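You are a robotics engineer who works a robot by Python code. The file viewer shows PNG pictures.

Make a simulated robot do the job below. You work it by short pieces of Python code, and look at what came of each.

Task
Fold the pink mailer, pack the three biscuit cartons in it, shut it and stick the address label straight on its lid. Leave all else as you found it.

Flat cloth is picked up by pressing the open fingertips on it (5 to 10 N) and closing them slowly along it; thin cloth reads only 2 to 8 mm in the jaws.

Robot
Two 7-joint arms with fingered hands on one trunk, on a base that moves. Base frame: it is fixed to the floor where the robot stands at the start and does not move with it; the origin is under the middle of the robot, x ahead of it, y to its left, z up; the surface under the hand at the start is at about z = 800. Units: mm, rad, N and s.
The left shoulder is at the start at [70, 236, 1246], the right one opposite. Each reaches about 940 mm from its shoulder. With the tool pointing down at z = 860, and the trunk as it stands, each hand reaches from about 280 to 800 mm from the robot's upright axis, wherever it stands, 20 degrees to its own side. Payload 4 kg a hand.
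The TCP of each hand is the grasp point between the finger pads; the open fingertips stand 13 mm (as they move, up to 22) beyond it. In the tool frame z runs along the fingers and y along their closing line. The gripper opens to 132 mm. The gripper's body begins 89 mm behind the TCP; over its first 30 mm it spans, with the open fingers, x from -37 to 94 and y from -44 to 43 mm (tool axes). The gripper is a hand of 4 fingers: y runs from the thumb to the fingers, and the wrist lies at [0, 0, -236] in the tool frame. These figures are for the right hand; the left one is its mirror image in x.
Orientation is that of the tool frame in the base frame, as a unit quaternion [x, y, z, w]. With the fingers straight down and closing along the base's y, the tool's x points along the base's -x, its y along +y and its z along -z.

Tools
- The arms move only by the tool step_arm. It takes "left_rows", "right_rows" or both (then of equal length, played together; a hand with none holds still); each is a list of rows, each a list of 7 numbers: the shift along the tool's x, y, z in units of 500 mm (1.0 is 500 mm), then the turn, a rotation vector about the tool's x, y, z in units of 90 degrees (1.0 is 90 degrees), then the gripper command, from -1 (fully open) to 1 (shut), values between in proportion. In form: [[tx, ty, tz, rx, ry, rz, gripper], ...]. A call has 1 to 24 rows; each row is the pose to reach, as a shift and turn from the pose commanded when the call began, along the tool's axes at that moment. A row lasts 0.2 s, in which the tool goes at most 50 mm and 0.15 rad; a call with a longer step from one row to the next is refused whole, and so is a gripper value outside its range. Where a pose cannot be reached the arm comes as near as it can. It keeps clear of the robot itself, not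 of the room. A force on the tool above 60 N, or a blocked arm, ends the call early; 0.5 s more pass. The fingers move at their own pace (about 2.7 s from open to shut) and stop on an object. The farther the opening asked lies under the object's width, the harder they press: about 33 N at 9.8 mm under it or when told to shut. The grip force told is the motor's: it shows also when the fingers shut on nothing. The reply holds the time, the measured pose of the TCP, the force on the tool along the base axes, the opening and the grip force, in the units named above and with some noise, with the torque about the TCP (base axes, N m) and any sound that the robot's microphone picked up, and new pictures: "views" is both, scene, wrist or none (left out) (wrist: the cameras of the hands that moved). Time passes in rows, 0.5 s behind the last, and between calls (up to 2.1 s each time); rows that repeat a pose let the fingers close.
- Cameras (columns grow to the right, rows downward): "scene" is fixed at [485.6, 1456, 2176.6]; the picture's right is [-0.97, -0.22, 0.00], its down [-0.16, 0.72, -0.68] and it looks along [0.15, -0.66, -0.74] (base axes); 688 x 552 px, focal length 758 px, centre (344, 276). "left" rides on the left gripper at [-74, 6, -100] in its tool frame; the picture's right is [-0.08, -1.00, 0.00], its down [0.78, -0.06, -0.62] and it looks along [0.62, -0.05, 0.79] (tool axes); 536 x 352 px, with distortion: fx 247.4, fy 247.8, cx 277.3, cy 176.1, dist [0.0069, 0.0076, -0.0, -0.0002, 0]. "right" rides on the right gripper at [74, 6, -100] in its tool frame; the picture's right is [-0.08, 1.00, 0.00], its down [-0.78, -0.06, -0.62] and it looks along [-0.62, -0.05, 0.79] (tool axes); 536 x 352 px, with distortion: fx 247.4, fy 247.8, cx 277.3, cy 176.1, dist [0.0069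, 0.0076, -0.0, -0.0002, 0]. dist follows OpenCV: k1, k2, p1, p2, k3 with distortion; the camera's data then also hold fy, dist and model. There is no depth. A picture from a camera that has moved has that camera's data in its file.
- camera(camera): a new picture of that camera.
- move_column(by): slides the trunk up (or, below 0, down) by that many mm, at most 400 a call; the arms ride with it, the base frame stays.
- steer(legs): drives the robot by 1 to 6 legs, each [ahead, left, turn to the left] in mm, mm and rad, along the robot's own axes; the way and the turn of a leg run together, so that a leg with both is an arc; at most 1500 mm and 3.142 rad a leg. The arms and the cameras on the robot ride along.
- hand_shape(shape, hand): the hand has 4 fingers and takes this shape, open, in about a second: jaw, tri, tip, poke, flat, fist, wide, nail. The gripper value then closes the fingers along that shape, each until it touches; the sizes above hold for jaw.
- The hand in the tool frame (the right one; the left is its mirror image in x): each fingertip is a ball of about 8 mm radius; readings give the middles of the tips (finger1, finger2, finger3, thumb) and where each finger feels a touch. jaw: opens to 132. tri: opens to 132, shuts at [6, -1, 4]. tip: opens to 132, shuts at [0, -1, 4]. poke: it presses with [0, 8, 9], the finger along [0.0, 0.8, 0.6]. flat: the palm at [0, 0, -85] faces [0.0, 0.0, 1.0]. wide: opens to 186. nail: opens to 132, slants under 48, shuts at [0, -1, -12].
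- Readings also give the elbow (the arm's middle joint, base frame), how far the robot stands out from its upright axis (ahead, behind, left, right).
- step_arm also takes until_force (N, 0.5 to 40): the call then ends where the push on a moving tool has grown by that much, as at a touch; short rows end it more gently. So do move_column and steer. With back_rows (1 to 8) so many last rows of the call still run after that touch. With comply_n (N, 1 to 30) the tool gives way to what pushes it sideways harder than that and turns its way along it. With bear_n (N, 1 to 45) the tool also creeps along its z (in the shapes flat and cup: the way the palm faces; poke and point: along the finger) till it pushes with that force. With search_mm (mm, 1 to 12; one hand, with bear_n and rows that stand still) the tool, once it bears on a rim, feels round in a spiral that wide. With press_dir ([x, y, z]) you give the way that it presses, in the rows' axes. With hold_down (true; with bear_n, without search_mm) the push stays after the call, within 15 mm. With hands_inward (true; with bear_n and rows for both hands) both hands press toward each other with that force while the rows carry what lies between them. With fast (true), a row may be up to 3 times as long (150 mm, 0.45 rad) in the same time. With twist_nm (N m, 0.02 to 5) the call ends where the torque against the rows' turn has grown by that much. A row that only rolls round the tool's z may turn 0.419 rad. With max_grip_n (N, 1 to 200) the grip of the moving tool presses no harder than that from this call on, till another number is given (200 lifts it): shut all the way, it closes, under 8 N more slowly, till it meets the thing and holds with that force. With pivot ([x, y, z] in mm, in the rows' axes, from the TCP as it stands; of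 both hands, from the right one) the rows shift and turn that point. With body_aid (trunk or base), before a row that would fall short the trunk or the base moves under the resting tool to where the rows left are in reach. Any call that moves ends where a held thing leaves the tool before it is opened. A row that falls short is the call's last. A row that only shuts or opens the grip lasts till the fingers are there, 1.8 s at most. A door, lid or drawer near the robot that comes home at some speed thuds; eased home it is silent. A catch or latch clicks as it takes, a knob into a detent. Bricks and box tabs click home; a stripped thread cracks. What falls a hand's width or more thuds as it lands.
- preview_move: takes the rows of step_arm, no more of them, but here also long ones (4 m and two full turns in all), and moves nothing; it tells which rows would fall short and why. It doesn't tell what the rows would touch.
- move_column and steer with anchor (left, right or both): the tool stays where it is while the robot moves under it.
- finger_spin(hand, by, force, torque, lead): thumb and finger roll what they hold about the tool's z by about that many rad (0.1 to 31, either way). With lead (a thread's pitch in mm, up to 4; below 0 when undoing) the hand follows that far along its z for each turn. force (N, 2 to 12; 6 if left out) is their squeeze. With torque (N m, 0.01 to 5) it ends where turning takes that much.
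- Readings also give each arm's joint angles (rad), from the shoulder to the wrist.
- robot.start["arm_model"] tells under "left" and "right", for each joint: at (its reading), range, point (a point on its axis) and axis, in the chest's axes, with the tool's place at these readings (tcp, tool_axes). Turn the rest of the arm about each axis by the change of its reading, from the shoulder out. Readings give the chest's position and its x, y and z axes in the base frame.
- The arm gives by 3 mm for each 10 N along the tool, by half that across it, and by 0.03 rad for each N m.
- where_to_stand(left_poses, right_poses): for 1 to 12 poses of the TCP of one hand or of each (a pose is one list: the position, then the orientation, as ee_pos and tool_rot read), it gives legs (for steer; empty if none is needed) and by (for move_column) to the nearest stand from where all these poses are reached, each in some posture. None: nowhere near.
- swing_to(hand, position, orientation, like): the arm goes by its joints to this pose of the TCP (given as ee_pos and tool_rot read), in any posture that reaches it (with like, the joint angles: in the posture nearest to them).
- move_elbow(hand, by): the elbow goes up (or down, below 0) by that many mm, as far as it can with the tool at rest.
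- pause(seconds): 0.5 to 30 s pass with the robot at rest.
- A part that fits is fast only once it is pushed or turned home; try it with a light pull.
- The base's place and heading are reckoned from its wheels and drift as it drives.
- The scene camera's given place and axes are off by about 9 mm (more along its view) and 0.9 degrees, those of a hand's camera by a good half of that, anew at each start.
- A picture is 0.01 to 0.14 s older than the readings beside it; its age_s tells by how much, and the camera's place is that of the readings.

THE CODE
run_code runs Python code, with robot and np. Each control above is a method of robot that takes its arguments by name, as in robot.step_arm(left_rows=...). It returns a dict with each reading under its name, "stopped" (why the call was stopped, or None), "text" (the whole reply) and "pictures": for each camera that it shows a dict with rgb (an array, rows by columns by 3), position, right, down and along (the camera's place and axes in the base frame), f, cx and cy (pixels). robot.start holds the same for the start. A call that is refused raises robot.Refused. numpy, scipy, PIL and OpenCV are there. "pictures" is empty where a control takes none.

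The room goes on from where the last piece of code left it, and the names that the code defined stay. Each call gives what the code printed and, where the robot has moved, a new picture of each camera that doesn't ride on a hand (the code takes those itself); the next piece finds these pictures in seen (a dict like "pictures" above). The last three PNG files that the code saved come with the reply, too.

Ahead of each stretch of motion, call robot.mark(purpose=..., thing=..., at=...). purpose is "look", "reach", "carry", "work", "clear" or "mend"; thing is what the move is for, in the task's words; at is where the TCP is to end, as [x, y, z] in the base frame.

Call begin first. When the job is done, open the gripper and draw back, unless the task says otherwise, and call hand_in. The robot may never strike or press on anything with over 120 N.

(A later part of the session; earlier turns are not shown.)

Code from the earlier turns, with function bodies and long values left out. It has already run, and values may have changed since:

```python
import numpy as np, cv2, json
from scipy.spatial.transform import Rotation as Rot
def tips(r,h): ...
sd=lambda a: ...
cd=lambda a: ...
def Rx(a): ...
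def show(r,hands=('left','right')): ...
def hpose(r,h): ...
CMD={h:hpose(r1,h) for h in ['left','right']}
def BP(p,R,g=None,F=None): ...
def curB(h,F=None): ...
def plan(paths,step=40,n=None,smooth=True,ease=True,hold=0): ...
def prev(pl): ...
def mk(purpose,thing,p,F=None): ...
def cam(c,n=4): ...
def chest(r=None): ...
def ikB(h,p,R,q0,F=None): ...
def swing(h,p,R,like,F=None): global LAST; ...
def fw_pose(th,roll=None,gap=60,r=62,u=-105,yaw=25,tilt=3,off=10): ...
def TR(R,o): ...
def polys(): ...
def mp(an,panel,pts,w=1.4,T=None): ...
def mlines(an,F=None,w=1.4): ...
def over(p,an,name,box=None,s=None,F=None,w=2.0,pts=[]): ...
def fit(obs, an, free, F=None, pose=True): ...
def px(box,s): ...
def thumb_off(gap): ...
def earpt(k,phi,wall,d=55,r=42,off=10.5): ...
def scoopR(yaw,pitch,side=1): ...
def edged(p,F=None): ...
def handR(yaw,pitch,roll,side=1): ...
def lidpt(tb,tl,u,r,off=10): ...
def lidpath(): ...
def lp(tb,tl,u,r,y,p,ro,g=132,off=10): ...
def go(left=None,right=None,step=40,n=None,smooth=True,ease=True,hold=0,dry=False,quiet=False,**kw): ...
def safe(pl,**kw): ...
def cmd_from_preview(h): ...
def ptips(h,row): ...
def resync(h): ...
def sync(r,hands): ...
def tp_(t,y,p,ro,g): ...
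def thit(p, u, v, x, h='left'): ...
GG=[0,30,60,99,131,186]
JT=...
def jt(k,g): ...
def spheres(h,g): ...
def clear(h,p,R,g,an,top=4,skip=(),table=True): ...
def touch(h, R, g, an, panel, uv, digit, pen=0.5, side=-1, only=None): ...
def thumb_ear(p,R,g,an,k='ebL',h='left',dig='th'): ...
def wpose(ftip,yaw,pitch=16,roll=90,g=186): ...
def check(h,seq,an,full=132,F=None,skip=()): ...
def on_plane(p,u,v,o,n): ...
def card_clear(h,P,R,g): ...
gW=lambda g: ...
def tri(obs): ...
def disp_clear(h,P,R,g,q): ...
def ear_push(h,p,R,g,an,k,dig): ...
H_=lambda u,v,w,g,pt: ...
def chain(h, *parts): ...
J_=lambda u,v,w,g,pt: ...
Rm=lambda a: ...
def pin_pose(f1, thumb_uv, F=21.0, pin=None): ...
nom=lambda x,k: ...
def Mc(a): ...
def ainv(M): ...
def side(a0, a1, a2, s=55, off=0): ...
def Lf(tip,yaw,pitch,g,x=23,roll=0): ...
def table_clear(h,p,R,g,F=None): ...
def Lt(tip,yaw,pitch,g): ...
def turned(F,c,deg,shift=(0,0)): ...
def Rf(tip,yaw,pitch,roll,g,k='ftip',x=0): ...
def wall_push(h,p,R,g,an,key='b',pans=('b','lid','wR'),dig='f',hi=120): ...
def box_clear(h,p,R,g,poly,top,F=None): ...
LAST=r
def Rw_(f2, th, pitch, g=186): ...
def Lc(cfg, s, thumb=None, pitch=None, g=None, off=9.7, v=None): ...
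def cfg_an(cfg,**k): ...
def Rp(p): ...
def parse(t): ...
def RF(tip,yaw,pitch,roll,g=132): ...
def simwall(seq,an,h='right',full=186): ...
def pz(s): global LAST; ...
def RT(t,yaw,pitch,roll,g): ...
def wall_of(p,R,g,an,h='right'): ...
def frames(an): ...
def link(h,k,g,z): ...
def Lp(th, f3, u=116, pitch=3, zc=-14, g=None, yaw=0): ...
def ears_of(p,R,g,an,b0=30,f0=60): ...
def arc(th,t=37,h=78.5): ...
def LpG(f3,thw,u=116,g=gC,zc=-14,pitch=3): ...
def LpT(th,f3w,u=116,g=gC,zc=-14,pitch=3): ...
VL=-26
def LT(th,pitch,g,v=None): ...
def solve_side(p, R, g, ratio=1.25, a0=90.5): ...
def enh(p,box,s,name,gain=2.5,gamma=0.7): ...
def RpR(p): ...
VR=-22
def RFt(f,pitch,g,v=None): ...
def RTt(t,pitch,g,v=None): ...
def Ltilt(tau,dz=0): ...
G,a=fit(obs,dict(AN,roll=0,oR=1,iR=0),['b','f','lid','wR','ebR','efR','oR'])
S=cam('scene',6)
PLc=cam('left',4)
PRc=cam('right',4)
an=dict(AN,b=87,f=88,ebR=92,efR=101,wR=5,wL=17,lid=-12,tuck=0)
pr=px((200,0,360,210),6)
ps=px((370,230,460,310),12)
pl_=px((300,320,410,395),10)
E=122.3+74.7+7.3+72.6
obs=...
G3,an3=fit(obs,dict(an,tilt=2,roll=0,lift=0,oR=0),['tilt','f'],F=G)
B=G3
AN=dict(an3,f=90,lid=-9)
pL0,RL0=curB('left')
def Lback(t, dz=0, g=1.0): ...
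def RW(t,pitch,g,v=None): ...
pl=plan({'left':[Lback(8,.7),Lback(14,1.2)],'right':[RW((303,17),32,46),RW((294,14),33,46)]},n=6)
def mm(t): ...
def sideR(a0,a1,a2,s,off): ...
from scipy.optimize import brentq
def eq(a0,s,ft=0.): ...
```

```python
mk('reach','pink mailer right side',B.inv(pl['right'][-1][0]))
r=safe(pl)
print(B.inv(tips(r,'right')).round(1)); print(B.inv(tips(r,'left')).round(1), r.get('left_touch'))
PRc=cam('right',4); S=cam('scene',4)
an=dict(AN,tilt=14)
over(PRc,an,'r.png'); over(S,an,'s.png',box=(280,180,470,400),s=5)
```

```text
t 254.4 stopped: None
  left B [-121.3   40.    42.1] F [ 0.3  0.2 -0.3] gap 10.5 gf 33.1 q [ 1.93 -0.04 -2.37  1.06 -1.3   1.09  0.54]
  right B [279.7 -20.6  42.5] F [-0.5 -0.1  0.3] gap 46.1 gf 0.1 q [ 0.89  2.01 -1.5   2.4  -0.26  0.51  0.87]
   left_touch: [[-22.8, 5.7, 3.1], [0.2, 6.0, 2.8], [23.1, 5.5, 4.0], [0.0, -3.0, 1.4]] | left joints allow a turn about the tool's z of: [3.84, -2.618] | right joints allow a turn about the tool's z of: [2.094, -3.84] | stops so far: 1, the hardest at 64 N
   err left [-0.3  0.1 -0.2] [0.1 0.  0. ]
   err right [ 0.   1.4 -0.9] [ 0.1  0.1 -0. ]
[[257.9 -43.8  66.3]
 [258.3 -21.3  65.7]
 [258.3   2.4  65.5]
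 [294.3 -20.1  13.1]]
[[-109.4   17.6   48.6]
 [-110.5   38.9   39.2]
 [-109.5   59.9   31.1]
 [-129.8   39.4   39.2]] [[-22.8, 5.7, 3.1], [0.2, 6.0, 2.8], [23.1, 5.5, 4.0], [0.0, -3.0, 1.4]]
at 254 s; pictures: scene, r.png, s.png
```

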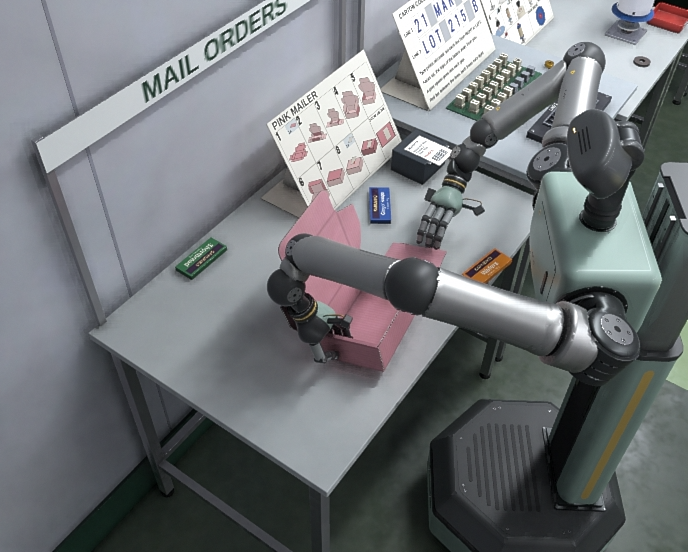

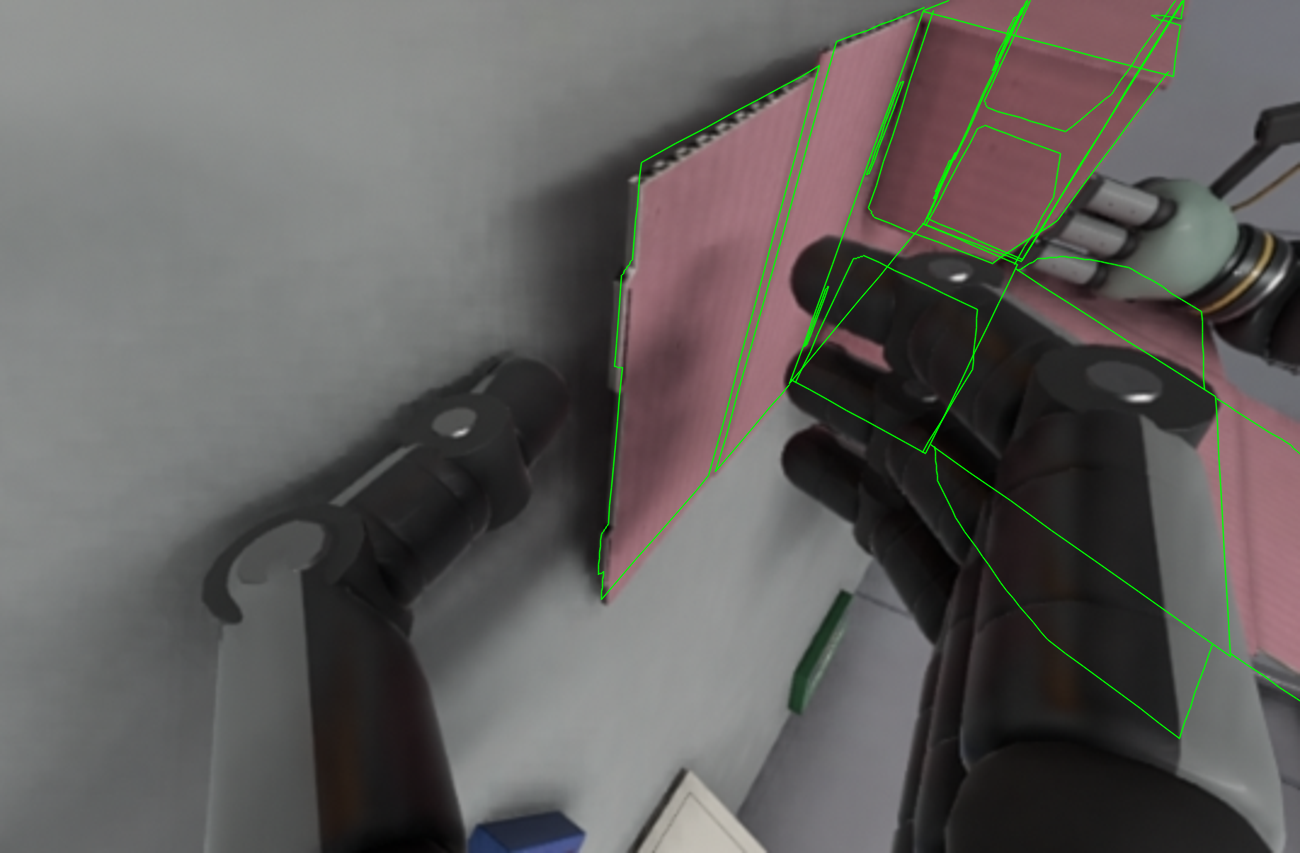

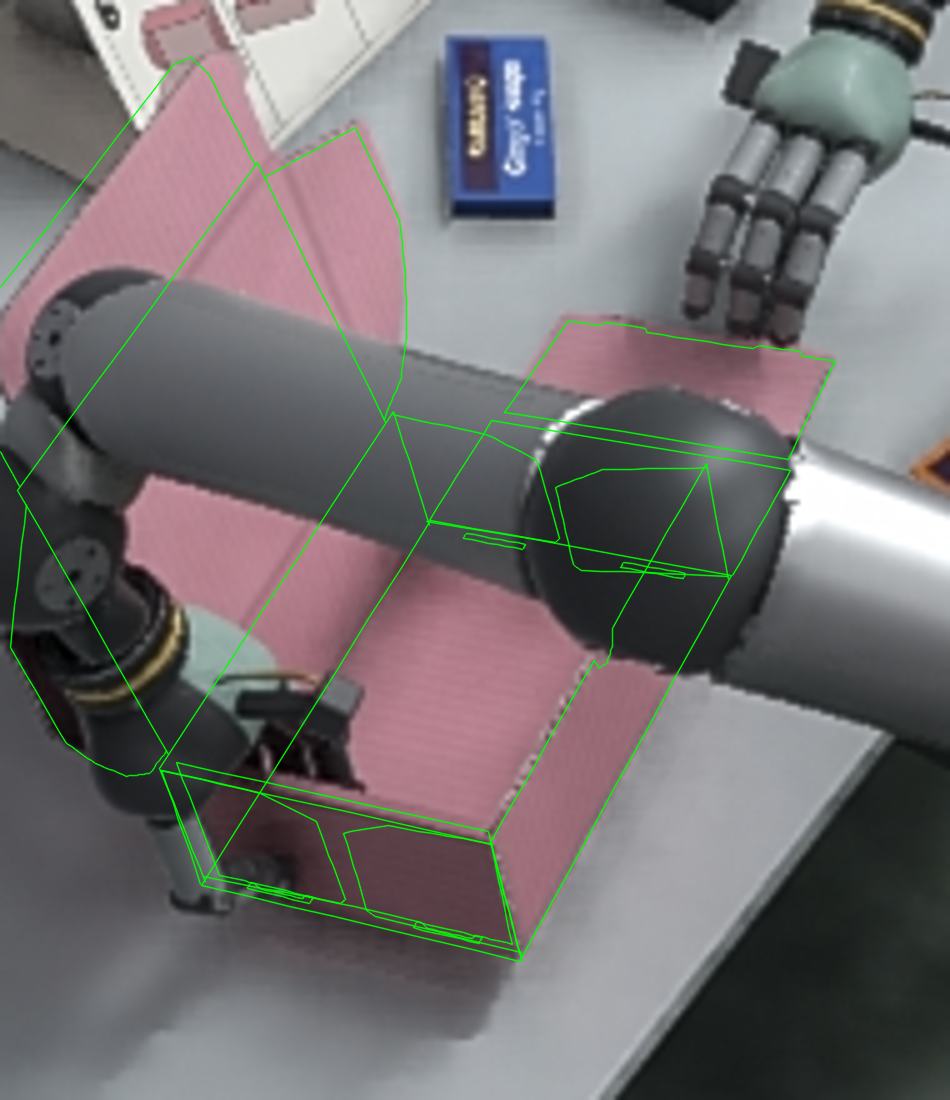

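```python
Rs=chain('right',([RW((276,14),33,46)],1),([RW((259,15),33,46)],1),([RW((253,23),33,46)],1),([RW((249,35),32,47)],1),([RW((241,51),31,48)],1),
         ([RW((226,71),29,50)],1),([RW((205,89),27,52)],1),([RW((185,101),25,54)],1),([RW((163,108),23,54)],1),([RW((143,112),21,54)],1),([RW((128,111),20,50)],1))
Ls=[Lback(14,1.2),Lback(14,1.2),Lback(10.5,.8),Lback(6,.4),Lback(2,0),Lback(0,-3)]+[Lback(0,-4)]*5
pl={'left':Ls,'right':Rs}
mk('work','pink mailer right side',B.inv(Rs[-1][0]))
r=safe(pl)
print(B.inv(tips(r,'right')).round(1), r.get('right_touch'))
PRc=cam('right',4); S=cam('scene',4)
an=dict(AN,tilt=0,oR=79,iR=45)
over(PRc,an,'r.png'); over(S,an,'s.png',box=(280,180,470,400),s=5)
```

```text
Traceback (most recent call last):
  File "code180", line 7, in <module>
    r=safe(pl)
  File "code44", line 12, in safe
    if 'every row is in reach' not in t: raise RuntimeError(t)
                                         ^^^^^^^^^^^^^^^^^^^^^
RuntimeError: right hand would fall short: row 7, 8, 9, 10, 11 (row 7: joint 4, 5 at its end (1 is at the shoulder); short by 9.0 mm and 0.017 rad; the last pose is in reach with the trunk moved by 50.0 mm; with body_aid the robot looks for a place from which the rows are in reach)
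left fingertips at the last pose, as now bent (base frame): [[676.0, 466.0, 827.0], [698.0, 461.0, 823.0], [720.0, 456.0, 820.0], [703.0, 481.0, 823.0]]
right fingertips at the last pose, as now bent (base frame): [[574.0, 272.0, 973.0], [596.0, 266.0, 972.0], [619.0, 260.0, 972.0], [591.0, 244.0, 912.0]]
at 254 s; pictures: scene
```

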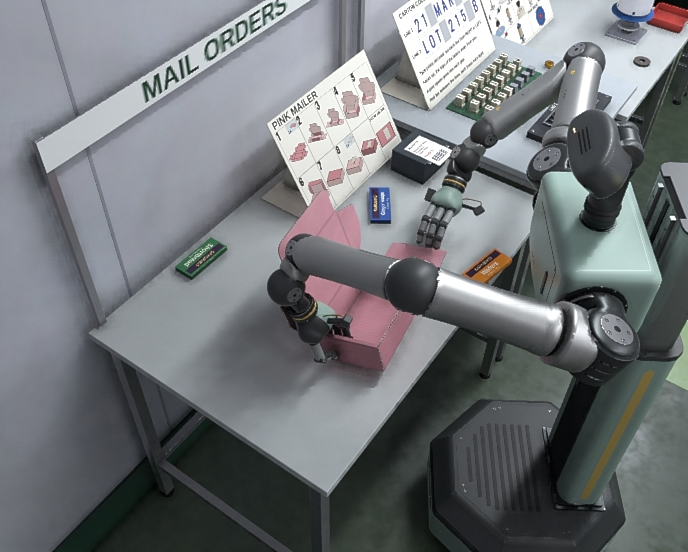

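```python
am=robot.start['arm_model']
print([ (np.round(j['range'],2)) for j in am['right']['joints']] if 'joints' in am['right'] else am['right'].keys())
cp,Ch=chest(); 
for h in ('right','left'):
    q=LAST[h+'_joint angles']; p,R=curB(h); q,e,er,pts=ikB(h,p,R,q); print(h,np.round(q,2),pts.round(0))
WP=[((259,15),33,46),((226,71),29,50),((205,89),27,52),((185,101),25,54),((163,108),23,54),((143,112),21,54),((128,111),20,50),((128,111),22,14),((145,66),33,49),((138,72),38,30),((134.2,72),50,30),((133.5,70),67,30),((133.3,62),82,30),((133.3,26),90,30),((130,12),101,10)]
sh=ikB('right',*curB('right'),LAST['right_joint angles'])[3][1]
for t,p_,g in WP:
    p,R=RTt(t,p_,g); w=p-236*R[:,2]; print(t,p_,w.round(0),[round(np.linalg.norm(w-sh-[0,0,dz])) for dz in (0,50,100,140)])
```

```text
dict_keys(['at', 'range', 'point', 'axis', 'slides', 'tcp', 'tool_axes'])
right [ 0.83  2.   -1.46  2.4  -0.24  0.51  0.89] [[ 279. -302.  312.]
 [ 347. -272.  312.]
 [ 446. -264.  341.]
 [ 681. -218.  392.]
 [ 522.  -52.  230.]
 [ 478.  -22.  172.]
 [ 432.  -22.  142.]]
left [ 1.98 -0.06 -2.47  1.11 -1.11  1.16  0.67] [[ -18. -432.  313.]
 [ -85. -461.  313.]
 [-117. -371.  354.]
 [-179. -145.  426.]
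 [-118.  105.  312.]
 [-167.  130.  256.]
 [-156.  109.  206.]]
(259, 15) 33 [443. -22. 173.] [302, 328, 359, 387]
(226, 71) 29 [419. -22. 218.] [277, 298, 325, 350]
(205, 89) 27 [403. -22. 230.] [269, 288, 314, 339]
(185, 101) 25 [387. -22. 236.] [265, 283, 309, 333]
(163, 108) 23 [370. -22. 235.] [262, 281, 307, 331]
(143, 112) 21 [354. -22. 232.] [263, 282, 308, 333]
(128, 111) 20 [342. -22. 226.] [265, 285, 312, 337]
(128, 111) 22 [344. -22. 216.] [268, 289, 317, 343]
(145, 66) 33 [328. -22. 225.] [265, 285, 312, 338]
(138, 72) 38 [312. -22. 239.] [263, 281, 306, 330]
(134.2, 72) 50 [270. -22. 272.] [265, 277, 297, 318]
(133.5, 70) 67 [205. -22. 300.] [288, 294, 308, 325]
(133.3, 62) 82 [142. -22. 303.] [323, 328, 341, 355]
(133.3, 26) 90 [109. -22. 266.] [348, 358, 375, 392]
(130, 12) 101 [ 70. -22. 245.] [379, 391, 409, 427]
at 254 s; pictures: none, as the robot has not moved
```

```python
mk('work','pink mailer right side',B.inv(CMD['right'][0]))
r=robot.move_column(by=100,anchor='both'); LAST=r; show(r)
c0_={h:CMD[h] for h in CMD}
for h in ('left','right'):
    resync(h); print(h,'cmd moved',((CMD[h][0]-c0_[h][0])@B.R).round(1),np.degrees(Rot.from_matrix(CMD[h][1]@c0_[h][1].T).magnitude()).round(2))
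print(B.inv(tips(r,'right')).round(1))
prev({'left':Ls,'right':Rs})
PRc=cam('right',4); over(PRc,dict(AN,tilt=14),'r.png')
```

```text
t 256.6 stopped: None
  left B [-121.1   41.2   42. ] F [ 0.1 -0.3  0.3] gap 10.5 gf 33.0 q [ 1.74 -0.05 -2.39  0.99 -1.16  0.97  0.61]
  right B [279.6 -21.   42.1] F [-1.   0.2  0.1] gap 46.1 gf 0.1 q [ 0.82  1.78 -1.72  2.22 -0.11  0.44  0.7 ]
   left_touch: [[-23.2, 5.7, 3.9], [0.4, 5.7, 3.2], [22.9, 5.6, 4.2], [0.5, -3.3, 2.1]] | stops so far: 1, the hardest at 64 N
left cmd moved [ 0.3  0.1 -0.2] 0.02
right cmd moved [-0.   0.2 -0.5] 0.02
[[257.9 -44.   66. ]
 [258.2 -21.5  65.3]
 [258.2   2.2  65. ]
 [294.1 -20.5  12.7]]
PREVIEW every row is in reach
left fingertips at the last pose, as now bent (base frame): [[676.0, 467.0, 827.0], [698.0, 461.0, 825.0], [720.0, 456.0, 820.0], [703.0, 481.0, 824.0]]
right fingertips at the last pose, as now bent (base frame): [[574.0, 272.0, 973.0], [596.0, 266.0, 972.0], [619.0, 260.0, 972.0], [591.0, 244.0, 913.0]]
at 257 s; pictures: scene, r.png
```

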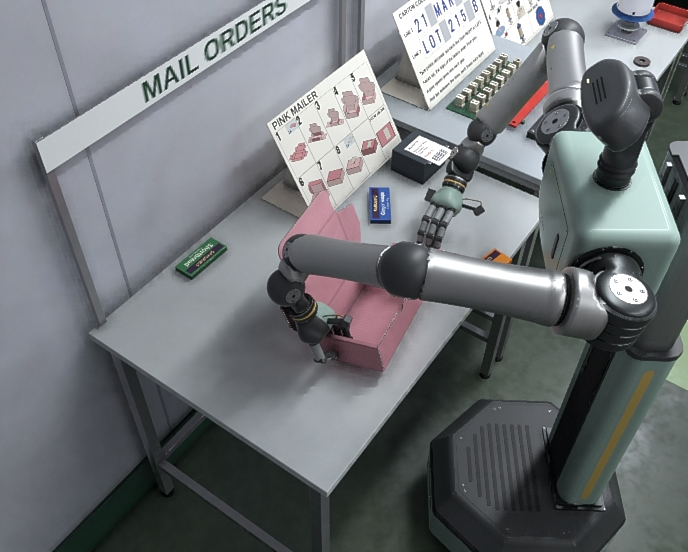

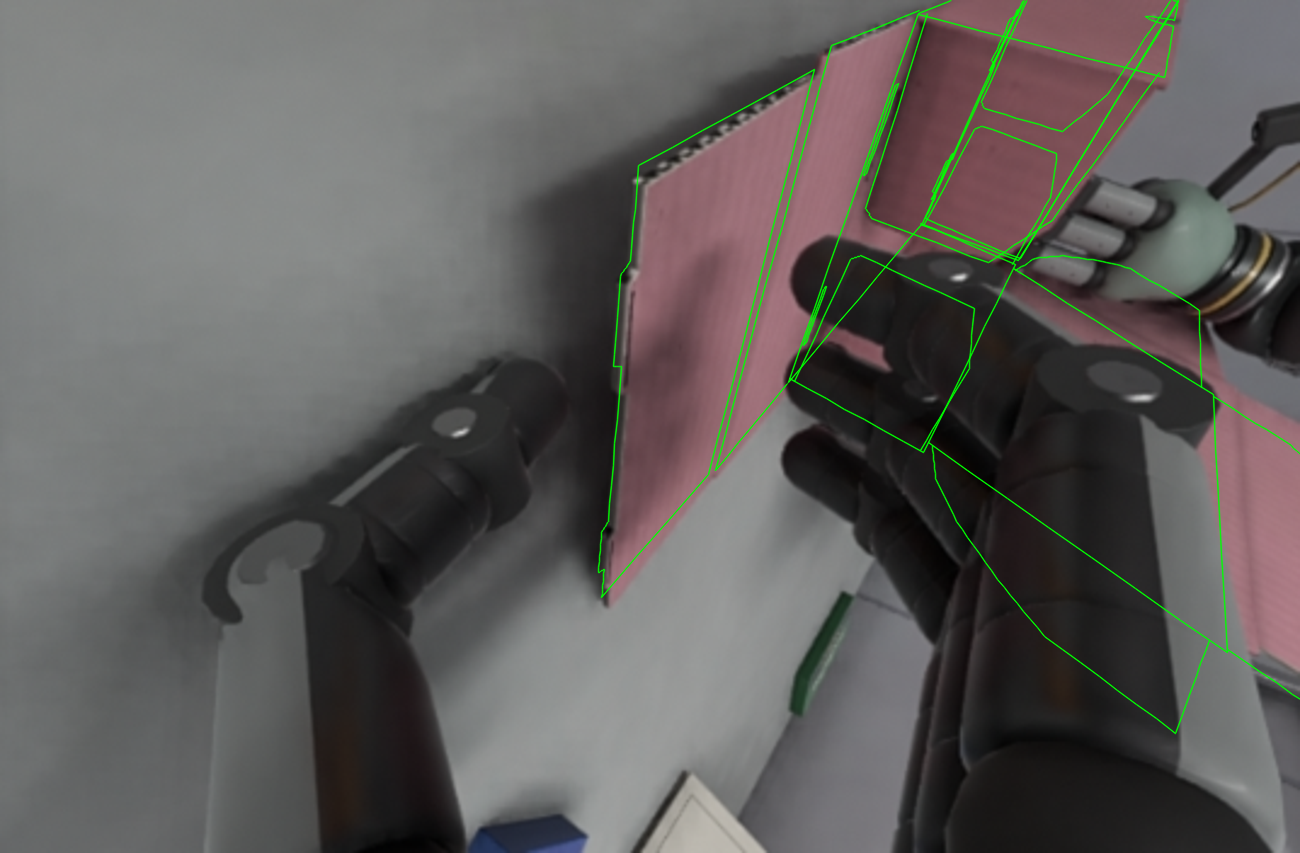

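```python
pl={'left':Ls,'right':Rs}
mk('work','pink mailer right side',B.inv(Rs[-1][0]))
r=safe(pl)
print(B.inv(tips(r,'right')).round(1), r.get('right_touch'))
PRc=cam('right',4); S=cam('scene',4)
an=dict(AN,tilt=0,oR=79,iR=45)
over(PRc,an,'r.png'); over(S,an,'s.png',box=(280,180,470,400),s=5)
```

```text
t 259.2 stopped: None
  left B [-125.1   32.    29. ] F [-10.7   2.3   6.9] gap 10.0 gf 32.7 q [ 1.76  0.25 -2.16  1.41 -1.03  0.51  0.78]
  right B [121.8 -22.5 144.1] F [ 7.6 -1.   2.3] gap 41.0 gf 0.1 q [ 0.89  1.57 -1.56  2.42 -0.04  0.18  0.95]
   left_touch: [[-23.3, 2.0, 4.0], [-0.6, 2.8, 3.6], [23.1, 4.2, 5.0], [-0.4, -7.2, 2.1]] | right_touch: [-, -, -, [0.1, -20.2, 5.8]] | left joints allow a turn about the tool's z of: [4.014, -2.443] | right joints allow a turn about the tool's z of: [1.92, -3.84] | stops so far: 1, the hardest at 64 N
   err left [-4.1  0.8  2.6] [-0.  -0.1 -0.1]
   err right [ 1.8 -0.5 -0.7] [ 0.1 -0.6 -0.1]
[[108.4 -45.  167.5]
 [109.5 -22.8 167.7]
 [109.3   0.3 167.2]
 [130.  -22.2 120.3]] [None, None, None, [0.1, -20.2, 5.8]]
at 260 s; pictures: scene, r.png, s.png
```

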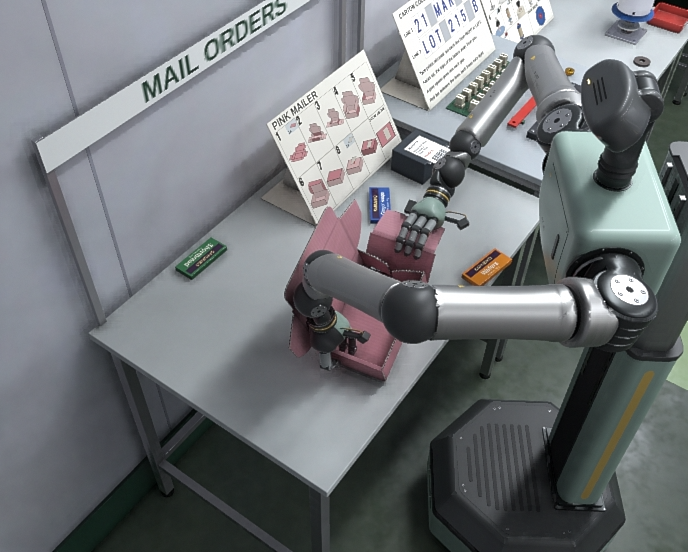

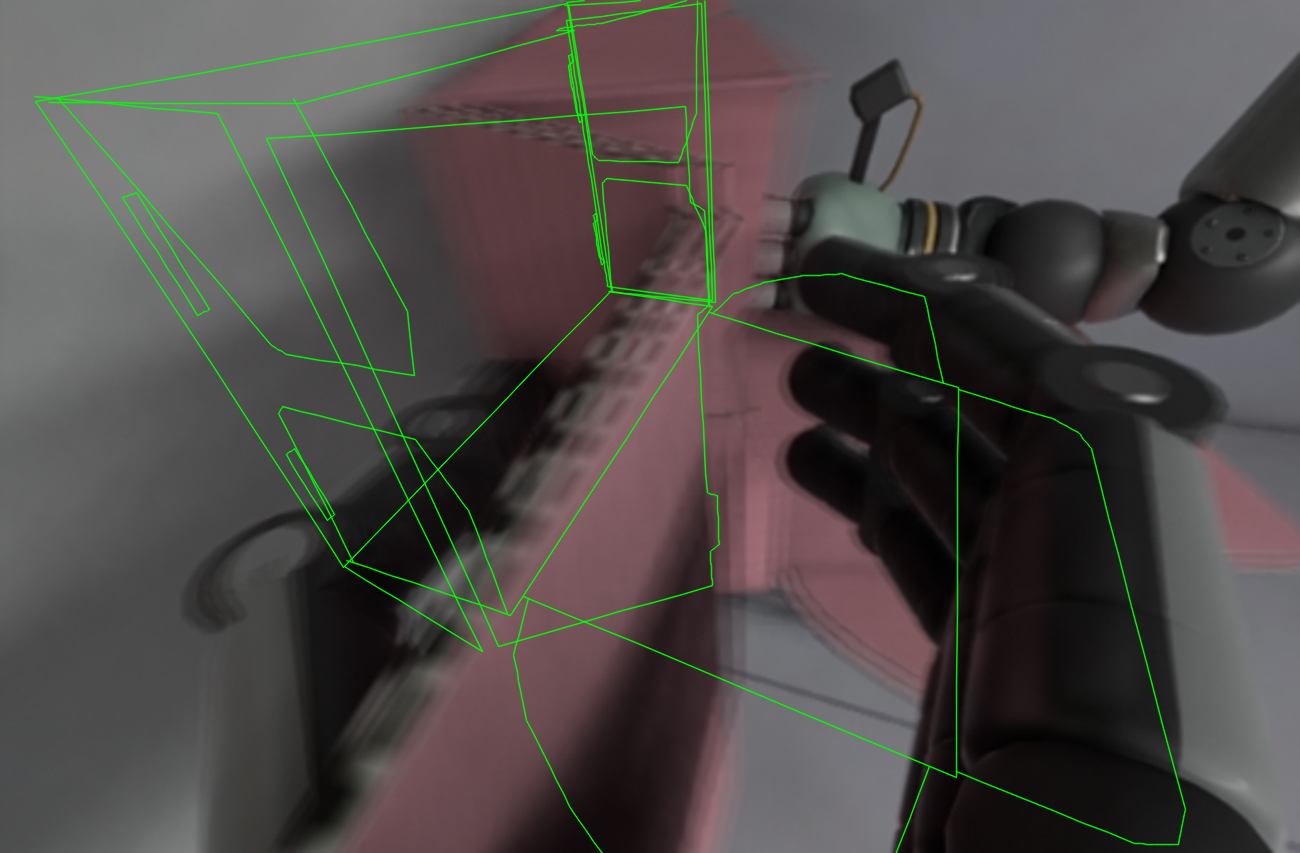

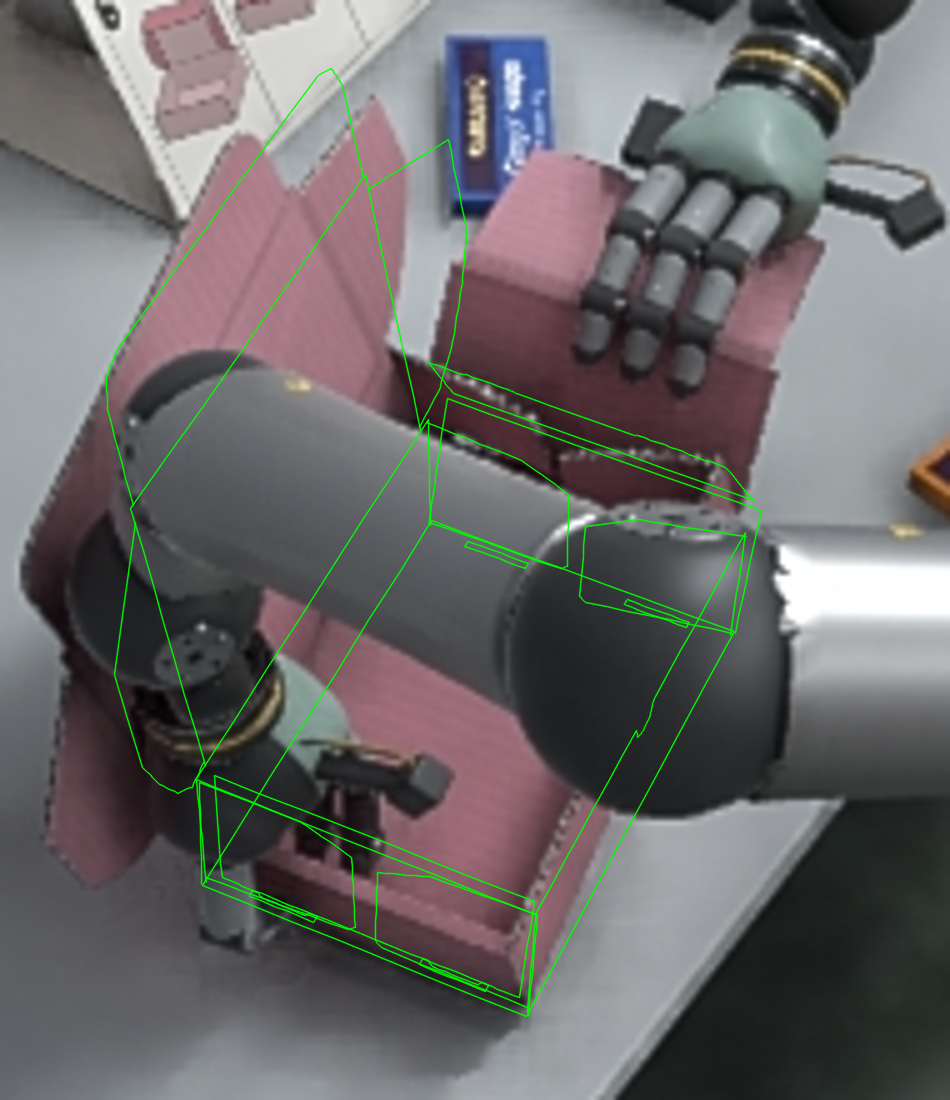

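```python
PRc=cam('right',3); S=cam('scene',4); PLc=cam('left',3)
enh(PRc,(0,0,536,352),2.4,'r.png',gain=1.6,gamma=0.8)
enh(S,(280,180,470,400),5.5,'s.png',gain=1.2,gamma=0.9)
enh(PLc,(0,0,536,352),2.4,'l.png',gain=1.3,gamma=0.9)
print(LAST['text'])
```

```text
clock: 259.2
left_ee_pos: [703.0, 476.4, 829.0]
left_tool_rot: [0.985, -0.116, -0.088, 0.089]
left_contact_force: [4.8, 9.8, 6.9]
left_moment: [-0.09, 0.01, -0.14]
left_finger_gap: 10.0
left_finger_force: 32.7
left_shape: wide
left_fingertips: [[-22.9, 7.9, 2.9], [0.3, 7.5, 3.2], [22.8, 8.6, 3.7], [-0.1, -12.8, 3.5]]
left_touch: [[-23.3, 2.0, 4.0], [-0.6, 2.8, 3.6], [23.1, 4.2, 5.0], [-0.4, -7.2, 2.1]]
left_joint angles: [1.759, 0.246, -2.162, 1.407, -1.03, 0.513, 0.777]
left_elbow: [539.5, 676.4, 1256.7]
right_ee_pos: [591.7, 249.4, 944.1]
right_tool_rot: [0.098, 0.816, 0.565, 0.069]
right_contact_force: [-2.8, -7.1, 2.3]
right_moment: [-0.21, 0.02, -0.06]
right_finger_gap: 41.0
right_finger_force: 0.1
right_shape: wide
right_fingertips: [[22.5, 26.6, 4.2], [0.3, 26.4, 3.2], [-22.8, 26.0, 3.6], [-0.3, -25.2, 0.7]]
right_touch: [-, -, -, [0.1, -20.2, 5.8]]
right_joint angles: [0.89, 1.571, -1.564, 2.423, -0.038, 0.176, 0.953]
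right_elbow: [379.6, -248.7, 1195.4]
left joints allow a turn about the tool's z of: [4.014, -2.443]
right joints allow a turn about the tool's z of: [1.92, -3.84]
trunk travel left (down, up): [-690.0, 250.0]
robot x, y, heading: [188.9, 311.8, 0.178]
stands out: [647.0, 288.0, 376.0, 655.0]
chest position: [189.6, 312.1, 1212.3]
chest axes: [[0.9846, 0.1746, -0.0026], [-0.1746, 0.9846, 0.0008], [0.0027, -0.0003, 1.0]]
stops so far: 1, the hardest at 64 N
at 260 s; pictures: r.png, s.png, l.png
```

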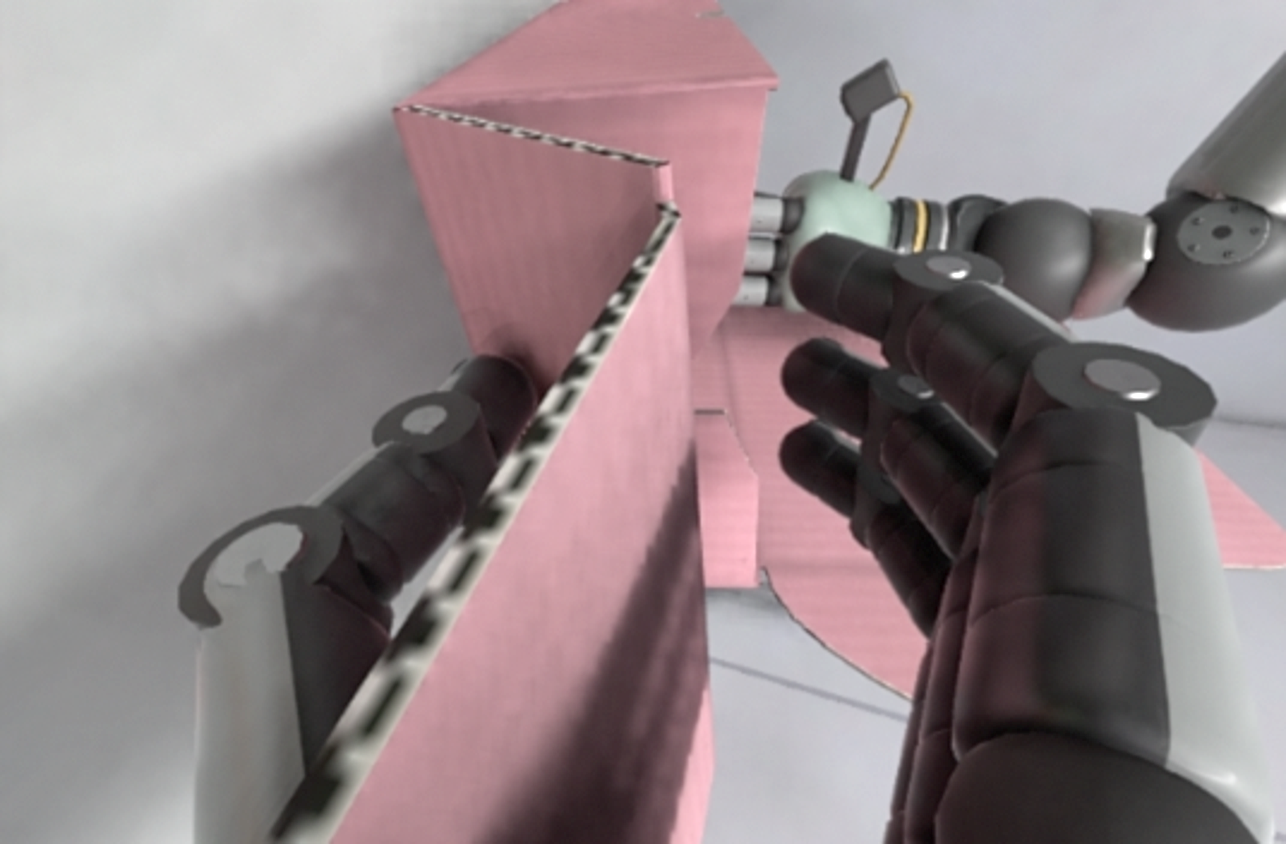

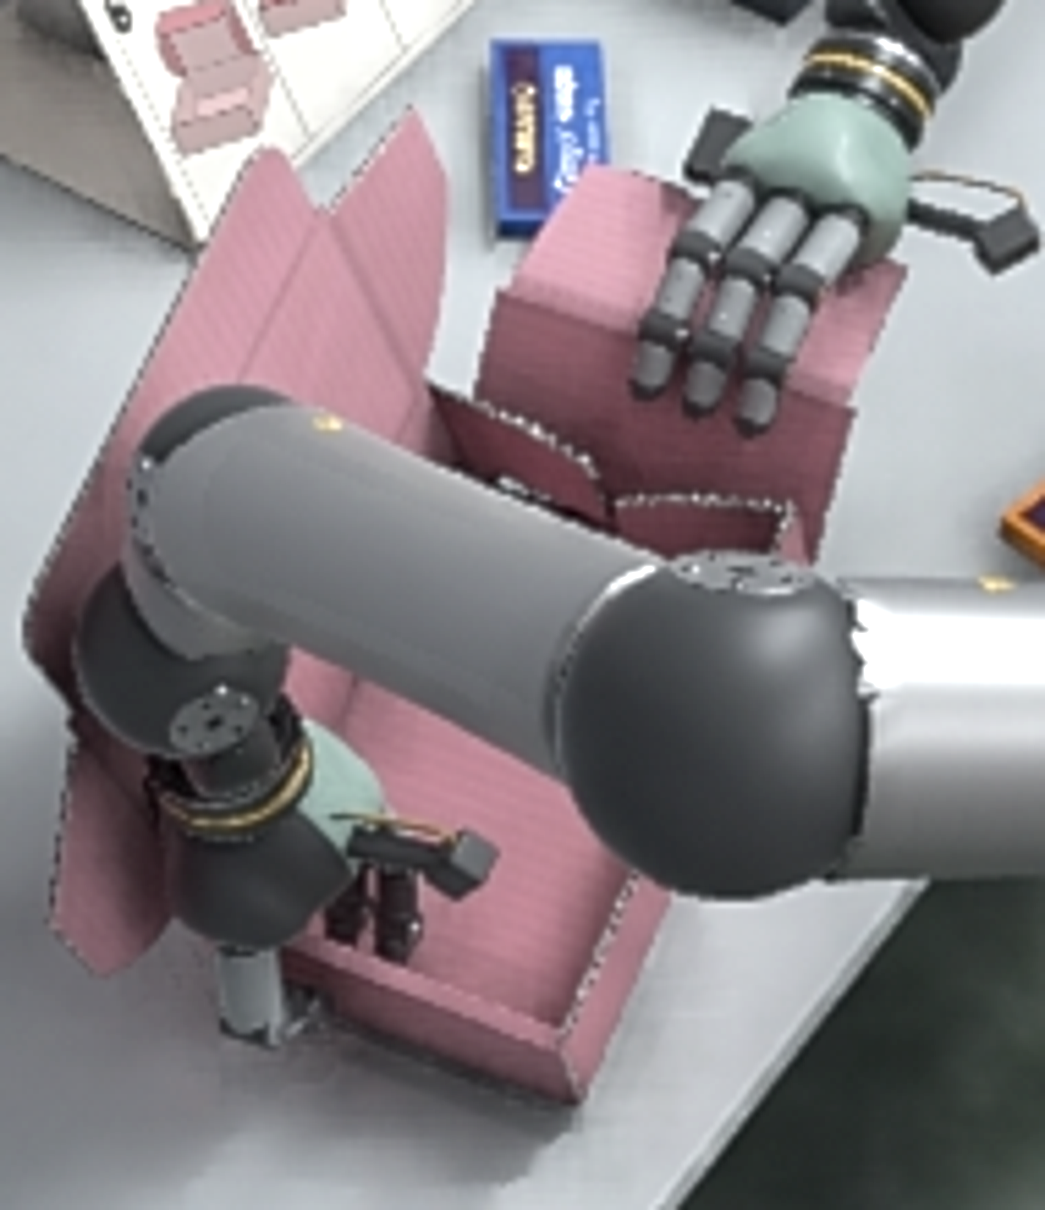

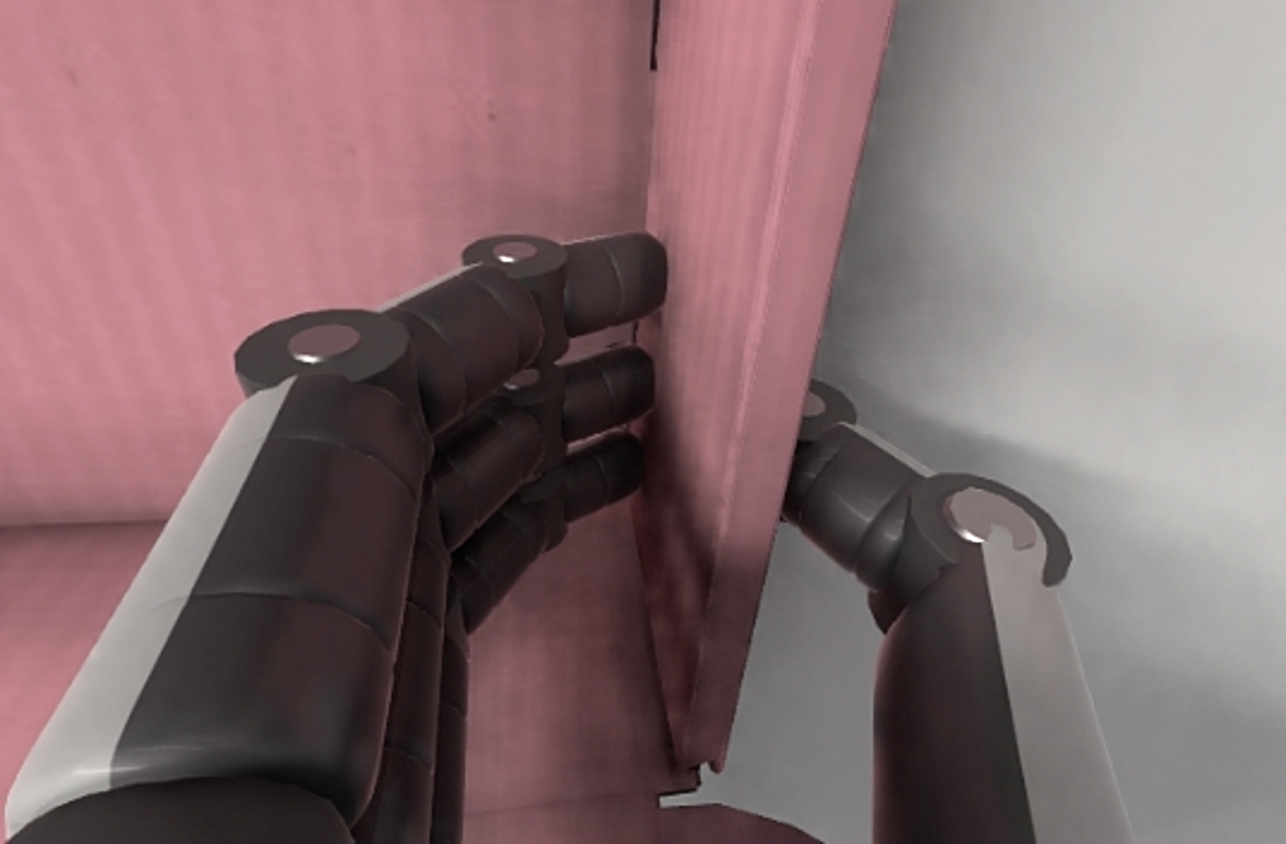

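```python
pr=px((0,0,536,352),2.4); ps=px((280,180,470,400),5.5)
obs=[(PRc,'base',(122.3,-80,0),pr(397,108)),(PRc,'oR',(197,-80,1.4),pr(668,163)),(PRc,'iR',(204.3,-76,1.4),pr(672,208)),(PRc,'f',(119.8,-152.8,0),pr(776,82)),
     (S,'oR',(197,80,2.8),ps(497,290)),(S,'oR',(197,-80,2.8),ps(856,410)),(S,'iR',(E,72.8,2.8),ps(594,164)),(S,'iR',(E,-72.8,2.8),ps(906,264)),
     (S,'oL',(-122.3,-80,0),ps(578,1103)),(S,'oL',(-197,-80,0),ps(560,1050)),(S,'b',(119.8,152.8,1.4),ps(428,382)),(S,'lid',(111.5,307.4,2.8),ps(327,210))]
G,an=fit(obs,dict(AN,tilt=0,roll=18,oR=45,iR=-50,lift=0),['tilt','roll','lift','oR','iR','f','b','lid'])
over(PRc,an,'r.png',F=G); over(S,an,'s.png',box=(280,180,470,400),s=5,F=G)
p,R=hpose(LAST,'right'); print(clear('right',G.inv(p),G.R.T@R,44,an,8))
for pan,u in (('base',122.3),('oR',197),('iR',204.3),('iR',E)): print(pan,B.inv(G.P(mp(an,pan,(u,-22))[0])).round(1))
nm,C,rad=spheres('right',44); X=B.inv(p+C@R.T)
for n,x in zip(nm,X):
    if n[:2] in('f2','th'): print(n,x.round(0))
print(B.inv(tips(LAST,'left')).round(1))
```

```text
res [-0.6 -0.5 -2.7 -1.4  2.5  1.7  0.7  0.  -0.3 -0.2 -0.5  0.5 -1.   0.
  0.3  1.3 -0.8  1.1 -0.6  1.1  0.2 -0.6  0.2 -0.5]
shift [3.1 3.9 0. ] turn 0.1 {'tilt': -0.4, 'roll': 20.6, 'lift': 4.0, 'oR': 42.9, 'iR': -61.3, 'f': 92.3, 'b': 87.5, 'lid': -4.8}
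[(-9.2, 'iR', 'palm'), (-3.1, 'oR', 'thtip'), (20.0, 'base', 'thtip'), (23.4, 'efR', 'f1tip'), (26.2, 'ebR', 'f3tip'), (29.7, 'f', 'f1tip'), (75.9, 'wR', 'f3dip'), (80.3, 'b', 'f3tip')]
base [109.5 -17.9  90.7]
oR [142.8 -18.3 157.6]
iR [148.9 -18.3 161.6]
iR [221.4 -18.  164.4]
f2tip [107. -23. 170.]
f2dist [111. -23. 180.]
f2dip [116. -23. 190.]
f2mid [126. -23. 196.]
f2mid [135. -23. 203.]
f2pip [145. -23. 210.]
f2prox [163. -23. 207.]
f2prox [180. -23. 205.]
thtip [129. -22. 113.]
thdist [139. -22. 114.]
thdip [149. -22. 115.]
thmid [161. -23. 113.]
thmid [172. -23. 110.]
thpip [183. -23. 108.]
thprox [195. -23. 122.]
thprox [207. -23. 135.]
[[-117.1    9.1   31.2]
 [-117.1   32.    27.3]
 [-115.7   54.1   23.6]
 [-137.    31.1   23.1]]
at 260 s; pictures: r.png, s.png
```

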